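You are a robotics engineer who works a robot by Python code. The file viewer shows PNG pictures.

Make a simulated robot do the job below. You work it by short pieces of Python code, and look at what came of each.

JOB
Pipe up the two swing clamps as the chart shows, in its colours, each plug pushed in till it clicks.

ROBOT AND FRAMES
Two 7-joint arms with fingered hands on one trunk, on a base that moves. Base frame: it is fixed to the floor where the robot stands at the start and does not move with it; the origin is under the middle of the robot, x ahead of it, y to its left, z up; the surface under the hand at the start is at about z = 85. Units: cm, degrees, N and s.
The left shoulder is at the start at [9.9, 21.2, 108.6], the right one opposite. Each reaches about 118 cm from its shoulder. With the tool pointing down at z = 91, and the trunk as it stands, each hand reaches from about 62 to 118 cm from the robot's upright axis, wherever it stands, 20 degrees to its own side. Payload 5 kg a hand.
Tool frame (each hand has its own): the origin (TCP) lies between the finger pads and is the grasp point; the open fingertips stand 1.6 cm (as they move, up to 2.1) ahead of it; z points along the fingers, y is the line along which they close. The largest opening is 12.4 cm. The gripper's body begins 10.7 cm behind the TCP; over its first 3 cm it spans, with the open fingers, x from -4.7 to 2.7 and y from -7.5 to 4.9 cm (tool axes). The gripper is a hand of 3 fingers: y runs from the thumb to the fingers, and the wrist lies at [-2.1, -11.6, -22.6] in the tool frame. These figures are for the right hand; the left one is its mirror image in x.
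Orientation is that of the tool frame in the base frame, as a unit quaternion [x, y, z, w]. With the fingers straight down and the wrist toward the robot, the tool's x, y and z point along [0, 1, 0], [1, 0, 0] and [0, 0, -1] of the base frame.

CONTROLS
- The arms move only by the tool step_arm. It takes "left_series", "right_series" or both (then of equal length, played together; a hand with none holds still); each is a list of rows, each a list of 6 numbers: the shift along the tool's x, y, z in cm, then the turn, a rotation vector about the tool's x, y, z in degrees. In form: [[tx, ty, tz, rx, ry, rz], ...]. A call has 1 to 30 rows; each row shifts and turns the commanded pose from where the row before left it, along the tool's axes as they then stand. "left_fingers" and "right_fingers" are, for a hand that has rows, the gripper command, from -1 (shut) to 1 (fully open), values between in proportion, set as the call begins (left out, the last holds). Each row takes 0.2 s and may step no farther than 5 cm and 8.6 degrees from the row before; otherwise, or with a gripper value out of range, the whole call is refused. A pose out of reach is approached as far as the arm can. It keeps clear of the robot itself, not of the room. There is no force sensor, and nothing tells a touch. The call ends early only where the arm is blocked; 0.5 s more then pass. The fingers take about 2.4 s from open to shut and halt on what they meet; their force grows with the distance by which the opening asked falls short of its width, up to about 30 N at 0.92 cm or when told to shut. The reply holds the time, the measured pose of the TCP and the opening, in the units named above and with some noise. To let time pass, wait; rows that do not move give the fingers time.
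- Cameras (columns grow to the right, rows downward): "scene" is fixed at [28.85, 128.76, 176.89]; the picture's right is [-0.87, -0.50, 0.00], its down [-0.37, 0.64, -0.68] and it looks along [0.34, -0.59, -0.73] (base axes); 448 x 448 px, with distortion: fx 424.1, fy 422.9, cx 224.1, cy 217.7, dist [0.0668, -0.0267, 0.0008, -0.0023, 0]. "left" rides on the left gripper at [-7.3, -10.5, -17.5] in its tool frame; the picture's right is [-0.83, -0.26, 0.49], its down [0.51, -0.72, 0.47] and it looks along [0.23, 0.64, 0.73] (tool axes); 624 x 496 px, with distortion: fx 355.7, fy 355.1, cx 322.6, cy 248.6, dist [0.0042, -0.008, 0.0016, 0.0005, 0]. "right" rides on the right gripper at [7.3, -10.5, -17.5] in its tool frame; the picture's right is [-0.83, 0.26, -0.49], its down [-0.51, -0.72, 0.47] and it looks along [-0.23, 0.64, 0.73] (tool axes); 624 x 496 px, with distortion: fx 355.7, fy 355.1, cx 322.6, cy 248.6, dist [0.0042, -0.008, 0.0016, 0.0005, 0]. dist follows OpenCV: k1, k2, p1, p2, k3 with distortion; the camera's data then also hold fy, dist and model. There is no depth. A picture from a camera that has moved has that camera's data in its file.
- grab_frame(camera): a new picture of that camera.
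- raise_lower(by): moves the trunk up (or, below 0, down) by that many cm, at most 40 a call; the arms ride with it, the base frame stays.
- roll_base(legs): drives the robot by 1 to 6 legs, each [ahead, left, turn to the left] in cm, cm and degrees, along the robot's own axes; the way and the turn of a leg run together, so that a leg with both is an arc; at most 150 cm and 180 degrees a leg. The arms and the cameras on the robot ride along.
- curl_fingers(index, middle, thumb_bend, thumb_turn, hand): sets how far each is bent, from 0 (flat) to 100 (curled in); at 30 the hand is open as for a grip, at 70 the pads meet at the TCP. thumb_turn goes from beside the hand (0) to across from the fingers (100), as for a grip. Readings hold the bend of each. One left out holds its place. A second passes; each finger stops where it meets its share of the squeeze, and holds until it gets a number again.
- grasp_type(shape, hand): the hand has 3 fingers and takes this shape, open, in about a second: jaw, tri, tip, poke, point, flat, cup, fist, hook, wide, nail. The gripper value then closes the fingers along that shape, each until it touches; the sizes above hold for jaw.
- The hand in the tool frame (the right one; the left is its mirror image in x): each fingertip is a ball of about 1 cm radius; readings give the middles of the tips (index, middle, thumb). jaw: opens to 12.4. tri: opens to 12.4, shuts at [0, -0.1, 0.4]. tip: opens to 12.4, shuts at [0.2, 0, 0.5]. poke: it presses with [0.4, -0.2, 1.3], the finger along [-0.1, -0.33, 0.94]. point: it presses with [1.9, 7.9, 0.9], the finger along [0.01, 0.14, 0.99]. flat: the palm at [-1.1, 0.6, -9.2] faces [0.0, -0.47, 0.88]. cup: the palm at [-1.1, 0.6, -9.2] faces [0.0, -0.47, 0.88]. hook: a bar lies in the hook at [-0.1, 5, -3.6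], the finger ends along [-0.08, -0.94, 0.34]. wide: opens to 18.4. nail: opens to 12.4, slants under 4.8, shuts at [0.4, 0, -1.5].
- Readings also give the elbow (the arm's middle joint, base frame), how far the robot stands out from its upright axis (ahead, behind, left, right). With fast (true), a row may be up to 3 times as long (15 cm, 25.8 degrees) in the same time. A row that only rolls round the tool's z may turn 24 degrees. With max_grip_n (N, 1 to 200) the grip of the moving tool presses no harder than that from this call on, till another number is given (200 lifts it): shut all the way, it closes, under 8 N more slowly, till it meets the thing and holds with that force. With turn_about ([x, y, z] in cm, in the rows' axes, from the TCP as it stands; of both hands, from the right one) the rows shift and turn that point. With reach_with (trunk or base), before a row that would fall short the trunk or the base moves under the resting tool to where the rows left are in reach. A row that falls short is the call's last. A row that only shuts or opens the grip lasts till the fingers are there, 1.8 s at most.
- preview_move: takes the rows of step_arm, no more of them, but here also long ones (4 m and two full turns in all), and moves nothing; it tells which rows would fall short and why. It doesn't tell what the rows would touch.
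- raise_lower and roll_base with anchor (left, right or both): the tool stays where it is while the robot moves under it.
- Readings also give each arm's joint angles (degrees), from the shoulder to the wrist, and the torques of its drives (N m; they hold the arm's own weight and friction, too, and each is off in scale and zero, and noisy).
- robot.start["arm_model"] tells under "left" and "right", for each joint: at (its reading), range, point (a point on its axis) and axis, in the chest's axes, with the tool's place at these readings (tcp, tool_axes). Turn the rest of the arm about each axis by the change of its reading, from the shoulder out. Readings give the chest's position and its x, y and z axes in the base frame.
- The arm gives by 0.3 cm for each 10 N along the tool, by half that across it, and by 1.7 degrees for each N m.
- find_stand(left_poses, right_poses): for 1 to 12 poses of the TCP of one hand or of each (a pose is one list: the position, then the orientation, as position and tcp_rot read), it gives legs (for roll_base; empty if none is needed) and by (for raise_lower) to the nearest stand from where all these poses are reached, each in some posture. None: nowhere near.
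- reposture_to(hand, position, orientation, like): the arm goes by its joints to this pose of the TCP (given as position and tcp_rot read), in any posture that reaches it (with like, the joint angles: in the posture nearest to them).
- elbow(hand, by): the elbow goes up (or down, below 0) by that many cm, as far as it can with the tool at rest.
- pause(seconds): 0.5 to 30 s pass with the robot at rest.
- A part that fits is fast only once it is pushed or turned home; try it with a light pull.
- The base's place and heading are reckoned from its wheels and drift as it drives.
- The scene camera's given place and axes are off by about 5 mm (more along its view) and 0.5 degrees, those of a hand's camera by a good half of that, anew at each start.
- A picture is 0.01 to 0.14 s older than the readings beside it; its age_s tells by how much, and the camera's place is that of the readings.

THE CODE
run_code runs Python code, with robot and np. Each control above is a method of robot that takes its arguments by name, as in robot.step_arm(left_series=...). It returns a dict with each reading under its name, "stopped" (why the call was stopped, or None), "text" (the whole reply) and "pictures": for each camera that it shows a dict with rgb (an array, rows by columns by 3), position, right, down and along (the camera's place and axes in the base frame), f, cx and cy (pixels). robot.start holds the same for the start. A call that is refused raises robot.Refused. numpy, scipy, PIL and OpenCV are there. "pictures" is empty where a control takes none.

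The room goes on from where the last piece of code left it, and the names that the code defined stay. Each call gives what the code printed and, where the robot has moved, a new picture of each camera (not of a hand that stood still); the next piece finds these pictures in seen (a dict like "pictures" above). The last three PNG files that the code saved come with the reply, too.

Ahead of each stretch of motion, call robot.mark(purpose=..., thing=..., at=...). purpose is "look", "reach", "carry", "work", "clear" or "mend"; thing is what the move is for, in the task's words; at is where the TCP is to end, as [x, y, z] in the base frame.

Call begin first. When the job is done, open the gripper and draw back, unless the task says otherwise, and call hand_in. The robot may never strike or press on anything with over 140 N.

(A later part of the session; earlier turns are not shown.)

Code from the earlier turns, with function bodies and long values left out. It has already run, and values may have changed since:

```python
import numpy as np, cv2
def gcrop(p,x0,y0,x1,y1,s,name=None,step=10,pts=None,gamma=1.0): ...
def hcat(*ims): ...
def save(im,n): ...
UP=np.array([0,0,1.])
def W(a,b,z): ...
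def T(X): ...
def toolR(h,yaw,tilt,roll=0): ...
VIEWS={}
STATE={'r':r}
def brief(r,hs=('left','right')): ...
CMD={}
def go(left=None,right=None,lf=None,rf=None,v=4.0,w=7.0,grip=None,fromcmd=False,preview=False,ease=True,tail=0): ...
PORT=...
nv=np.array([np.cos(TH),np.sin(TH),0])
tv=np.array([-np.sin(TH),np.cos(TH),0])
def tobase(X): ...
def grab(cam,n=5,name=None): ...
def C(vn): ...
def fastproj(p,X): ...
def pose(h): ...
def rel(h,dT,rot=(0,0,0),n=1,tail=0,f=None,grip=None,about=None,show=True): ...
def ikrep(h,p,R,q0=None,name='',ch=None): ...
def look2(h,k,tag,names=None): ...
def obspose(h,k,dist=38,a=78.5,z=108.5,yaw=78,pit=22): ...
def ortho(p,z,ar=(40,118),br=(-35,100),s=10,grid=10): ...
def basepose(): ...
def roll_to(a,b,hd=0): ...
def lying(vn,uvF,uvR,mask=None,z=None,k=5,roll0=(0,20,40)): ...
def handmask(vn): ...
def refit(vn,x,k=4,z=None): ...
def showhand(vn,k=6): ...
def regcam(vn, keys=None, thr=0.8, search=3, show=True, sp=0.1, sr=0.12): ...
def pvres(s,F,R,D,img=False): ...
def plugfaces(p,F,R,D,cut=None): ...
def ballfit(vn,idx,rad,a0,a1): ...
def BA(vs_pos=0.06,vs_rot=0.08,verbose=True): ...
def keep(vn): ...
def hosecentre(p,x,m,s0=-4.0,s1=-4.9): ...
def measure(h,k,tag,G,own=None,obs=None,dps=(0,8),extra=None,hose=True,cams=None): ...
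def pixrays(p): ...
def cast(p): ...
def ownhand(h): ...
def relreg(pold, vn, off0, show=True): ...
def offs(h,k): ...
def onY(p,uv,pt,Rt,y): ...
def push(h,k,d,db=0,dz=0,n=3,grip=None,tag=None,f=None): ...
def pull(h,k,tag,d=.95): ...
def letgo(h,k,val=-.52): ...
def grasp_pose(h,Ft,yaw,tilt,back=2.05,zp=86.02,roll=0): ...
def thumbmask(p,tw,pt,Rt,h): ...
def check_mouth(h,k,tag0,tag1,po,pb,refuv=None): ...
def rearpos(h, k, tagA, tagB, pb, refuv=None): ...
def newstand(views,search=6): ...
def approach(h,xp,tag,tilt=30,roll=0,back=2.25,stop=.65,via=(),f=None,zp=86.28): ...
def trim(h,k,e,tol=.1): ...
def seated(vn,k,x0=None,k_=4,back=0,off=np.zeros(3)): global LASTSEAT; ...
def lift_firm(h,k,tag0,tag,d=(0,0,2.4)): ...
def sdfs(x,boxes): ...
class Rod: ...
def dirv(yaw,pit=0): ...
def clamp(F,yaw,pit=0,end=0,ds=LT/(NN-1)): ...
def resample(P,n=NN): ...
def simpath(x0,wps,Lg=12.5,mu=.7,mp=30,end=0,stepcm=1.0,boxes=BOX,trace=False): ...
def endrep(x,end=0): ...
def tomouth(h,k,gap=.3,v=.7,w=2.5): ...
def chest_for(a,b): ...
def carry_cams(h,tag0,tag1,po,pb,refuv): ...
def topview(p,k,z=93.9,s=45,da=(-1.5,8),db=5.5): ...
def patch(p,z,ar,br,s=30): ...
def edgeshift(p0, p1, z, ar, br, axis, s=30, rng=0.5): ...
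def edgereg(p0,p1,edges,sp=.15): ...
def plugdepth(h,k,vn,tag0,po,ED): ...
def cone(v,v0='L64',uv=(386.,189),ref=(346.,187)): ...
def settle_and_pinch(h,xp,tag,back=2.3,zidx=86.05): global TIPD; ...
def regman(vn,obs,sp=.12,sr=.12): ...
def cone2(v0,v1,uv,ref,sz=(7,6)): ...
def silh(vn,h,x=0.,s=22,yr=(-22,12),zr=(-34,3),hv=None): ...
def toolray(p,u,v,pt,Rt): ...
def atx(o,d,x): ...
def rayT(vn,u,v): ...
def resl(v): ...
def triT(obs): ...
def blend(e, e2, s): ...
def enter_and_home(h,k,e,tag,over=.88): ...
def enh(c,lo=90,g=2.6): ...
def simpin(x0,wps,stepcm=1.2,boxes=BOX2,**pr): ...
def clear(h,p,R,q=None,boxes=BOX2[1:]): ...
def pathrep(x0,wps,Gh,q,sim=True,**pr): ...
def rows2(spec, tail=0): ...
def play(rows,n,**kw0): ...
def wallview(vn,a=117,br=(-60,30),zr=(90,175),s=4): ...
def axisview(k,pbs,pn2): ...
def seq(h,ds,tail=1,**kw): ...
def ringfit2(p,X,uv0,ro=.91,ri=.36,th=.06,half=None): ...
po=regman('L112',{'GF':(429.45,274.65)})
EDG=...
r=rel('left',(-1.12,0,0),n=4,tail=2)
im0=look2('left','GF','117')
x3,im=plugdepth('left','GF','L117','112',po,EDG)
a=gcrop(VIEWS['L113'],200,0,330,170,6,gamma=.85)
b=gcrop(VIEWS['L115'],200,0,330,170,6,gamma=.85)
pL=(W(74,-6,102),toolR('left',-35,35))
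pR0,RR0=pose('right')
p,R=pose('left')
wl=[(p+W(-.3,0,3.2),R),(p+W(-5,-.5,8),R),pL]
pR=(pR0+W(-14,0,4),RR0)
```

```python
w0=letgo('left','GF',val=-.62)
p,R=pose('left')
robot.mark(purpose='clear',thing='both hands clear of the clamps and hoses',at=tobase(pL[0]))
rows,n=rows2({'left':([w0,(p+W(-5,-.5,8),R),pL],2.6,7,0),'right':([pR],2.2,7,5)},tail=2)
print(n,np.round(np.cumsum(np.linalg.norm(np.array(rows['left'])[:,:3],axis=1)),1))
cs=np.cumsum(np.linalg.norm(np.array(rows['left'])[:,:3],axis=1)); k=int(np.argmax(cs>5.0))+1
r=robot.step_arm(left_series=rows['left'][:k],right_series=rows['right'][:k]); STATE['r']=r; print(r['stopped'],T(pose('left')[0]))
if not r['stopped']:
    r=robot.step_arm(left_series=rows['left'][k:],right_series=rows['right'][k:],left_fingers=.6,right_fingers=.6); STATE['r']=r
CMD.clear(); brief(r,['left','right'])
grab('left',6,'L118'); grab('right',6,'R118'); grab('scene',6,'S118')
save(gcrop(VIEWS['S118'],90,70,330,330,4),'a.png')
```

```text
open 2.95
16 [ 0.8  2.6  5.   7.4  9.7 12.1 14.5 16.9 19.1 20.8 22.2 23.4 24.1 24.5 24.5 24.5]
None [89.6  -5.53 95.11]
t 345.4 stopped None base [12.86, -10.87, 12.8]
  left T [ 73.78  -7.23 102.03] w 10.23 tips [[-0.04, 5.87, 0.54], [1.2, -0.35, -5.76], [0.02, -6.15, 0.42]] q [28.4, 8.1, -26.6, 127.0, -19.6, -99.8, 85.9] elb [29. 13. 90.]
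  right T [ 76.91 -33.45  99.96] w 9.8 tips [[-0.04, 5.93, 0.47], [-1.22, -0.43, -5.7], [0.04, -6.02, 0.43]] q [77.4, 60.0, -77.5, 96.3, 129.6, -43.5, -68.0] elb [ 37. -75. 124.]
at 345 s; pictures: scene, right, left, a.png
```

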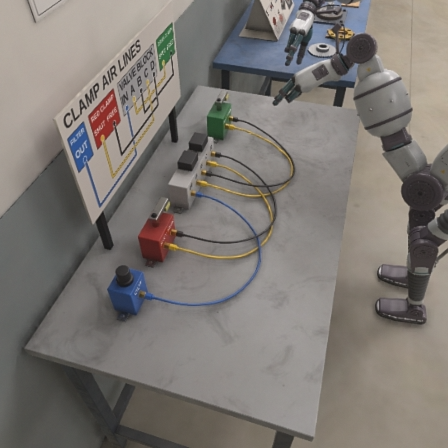

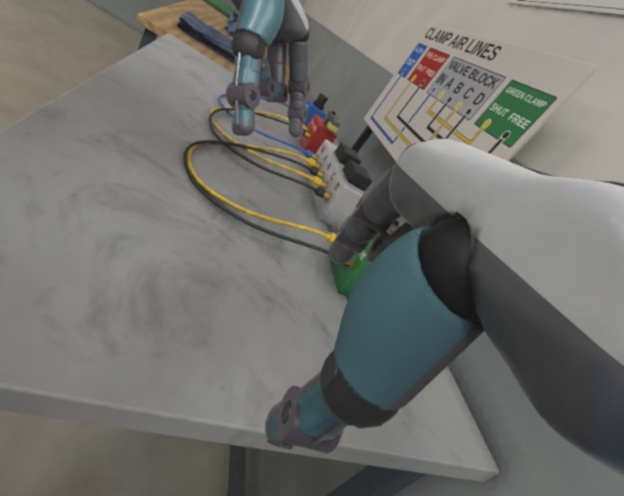

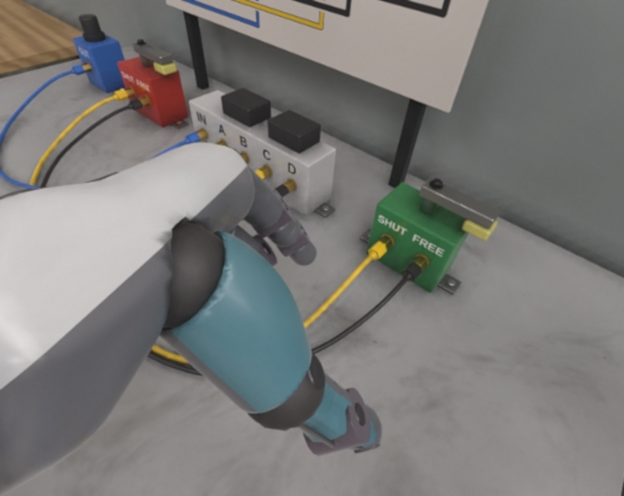

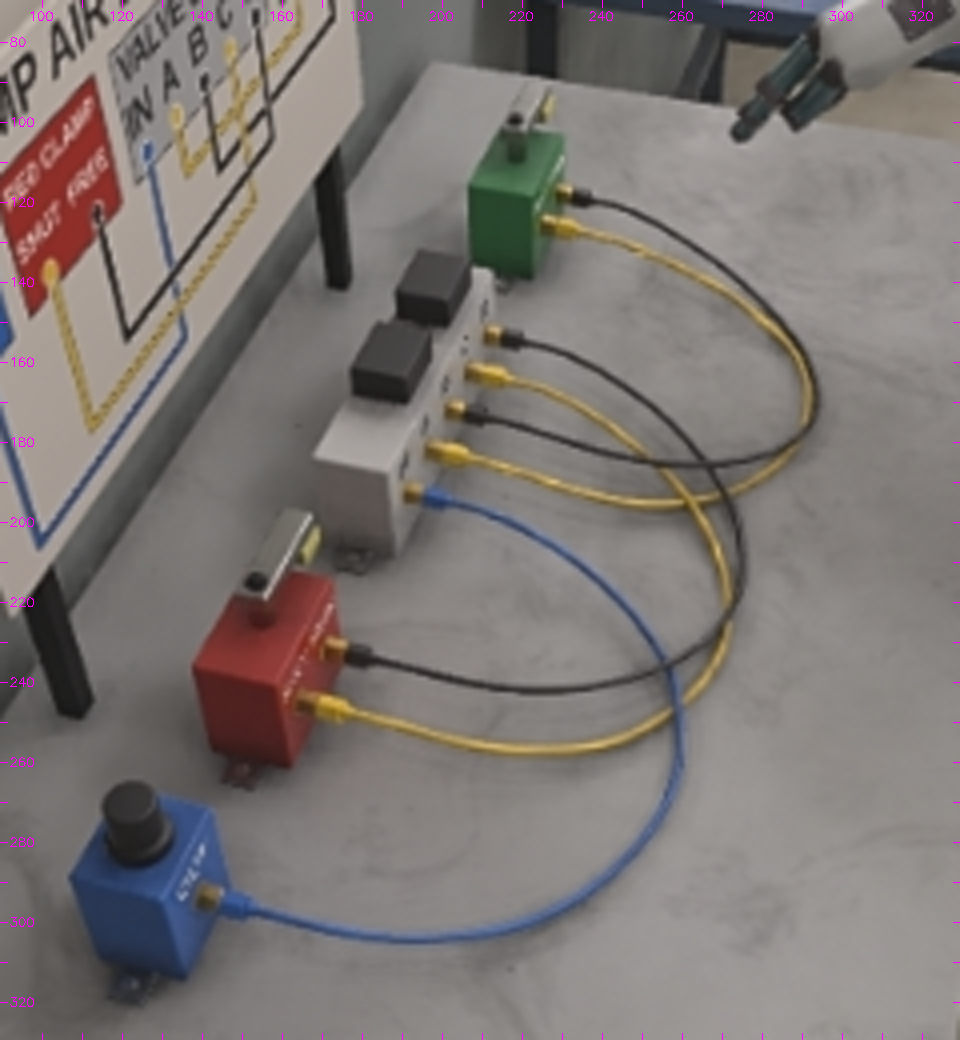

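```python
def front(p,a=109,br=(0,64),zr=(98,137),s=14):
    B=np.arange(br[1],br[0],-1/s); Z=np.arange(zr[1],zr[0],-1/s); Bb,Zz=np.meshgrid(B,Z)
    uv=fastproj(p,a*nv+Bb[...,None]*tv+Zz[...,None]*UP); return cv2.remap(p['rgb'],uv[...,0].astype(np.float32),uv[...,1].astype(np.float32),cv2.INTER_CUBIC)
save(front(C('S118')),'a.png')
p=C('L118'); ims=[]
for ks in (['F','RS','RF'],['GS','GF']):
    pts=np.array([PORT[k]+s*nv for k in ks for s in (0,-1.38,-2.93)]); u=fastproj(p,pts); c=u.mean(0)
    ims.append(gcrop(p,c[0]-48,c[1]-36,c[0]+48,c[1]+36,8,pts=u,gamma=.85))
save(hcat(*ims),'b.png')
p=C('S118'); pts=np.array([PORT[k]+s*nv for k in PORT for s in (0,-2.93)]); save(gcrop(p,125,105,255,310,6,pts=fastproj(p,pts)),'c.png')
```

```text
at 345 s; pictures: a.png, b.png, c.png
```

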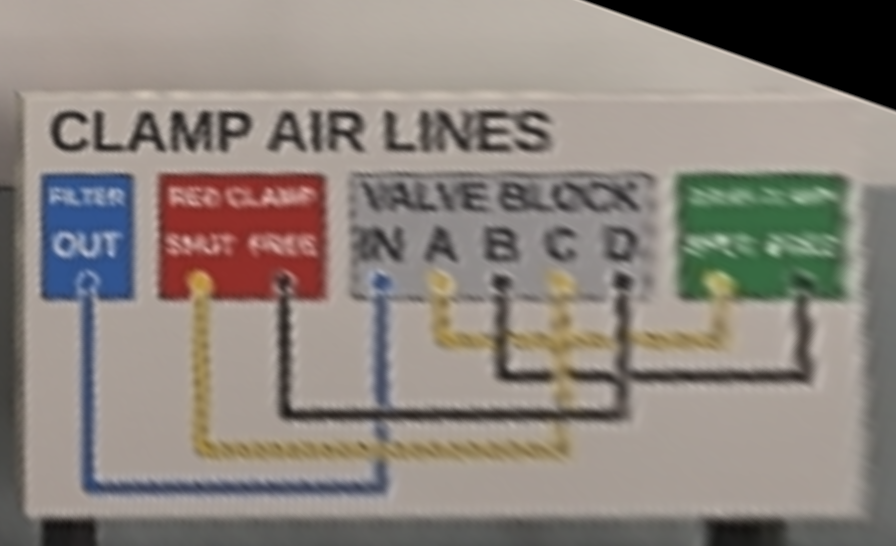

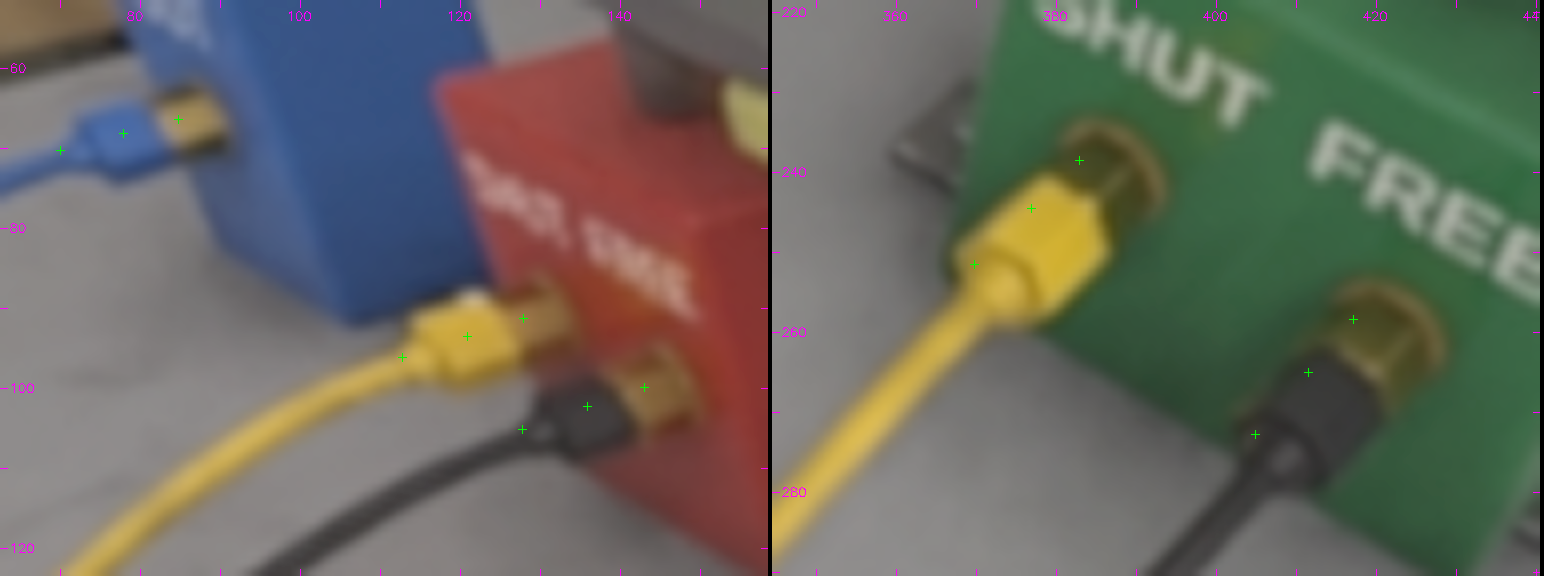

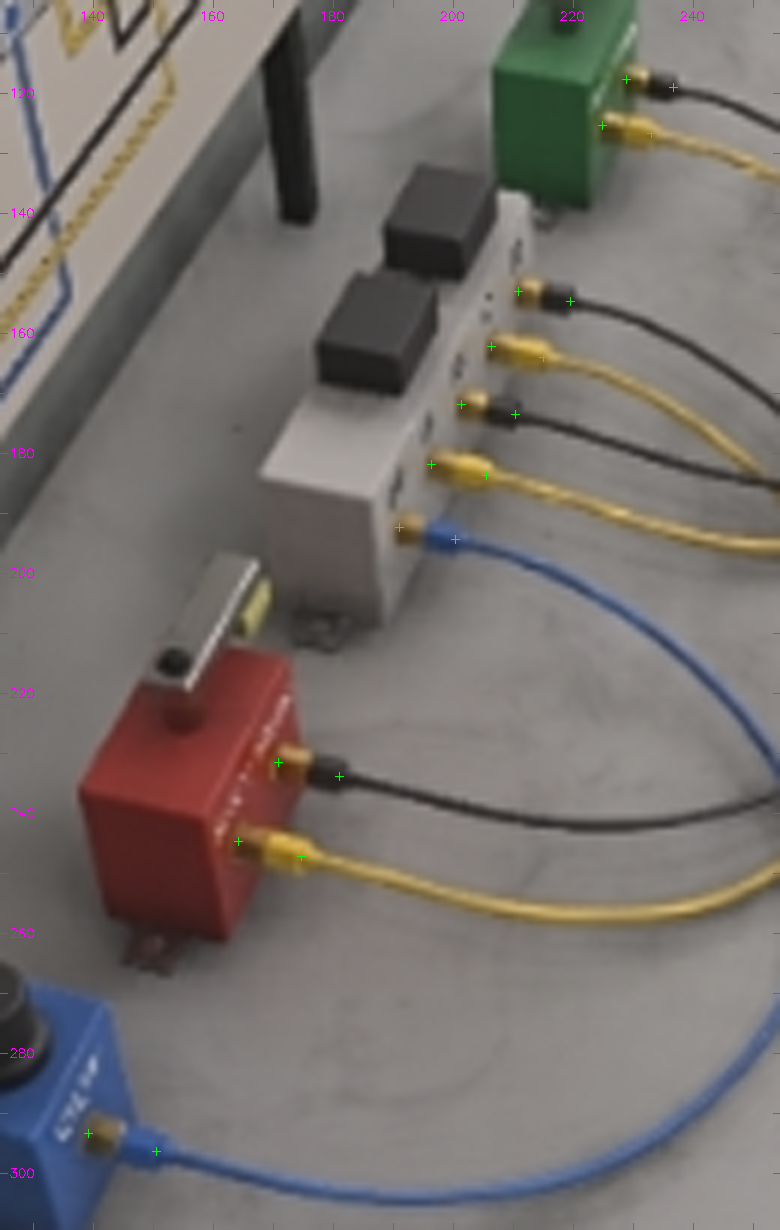

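Request:
hand_in()

```text
Handed in.
```

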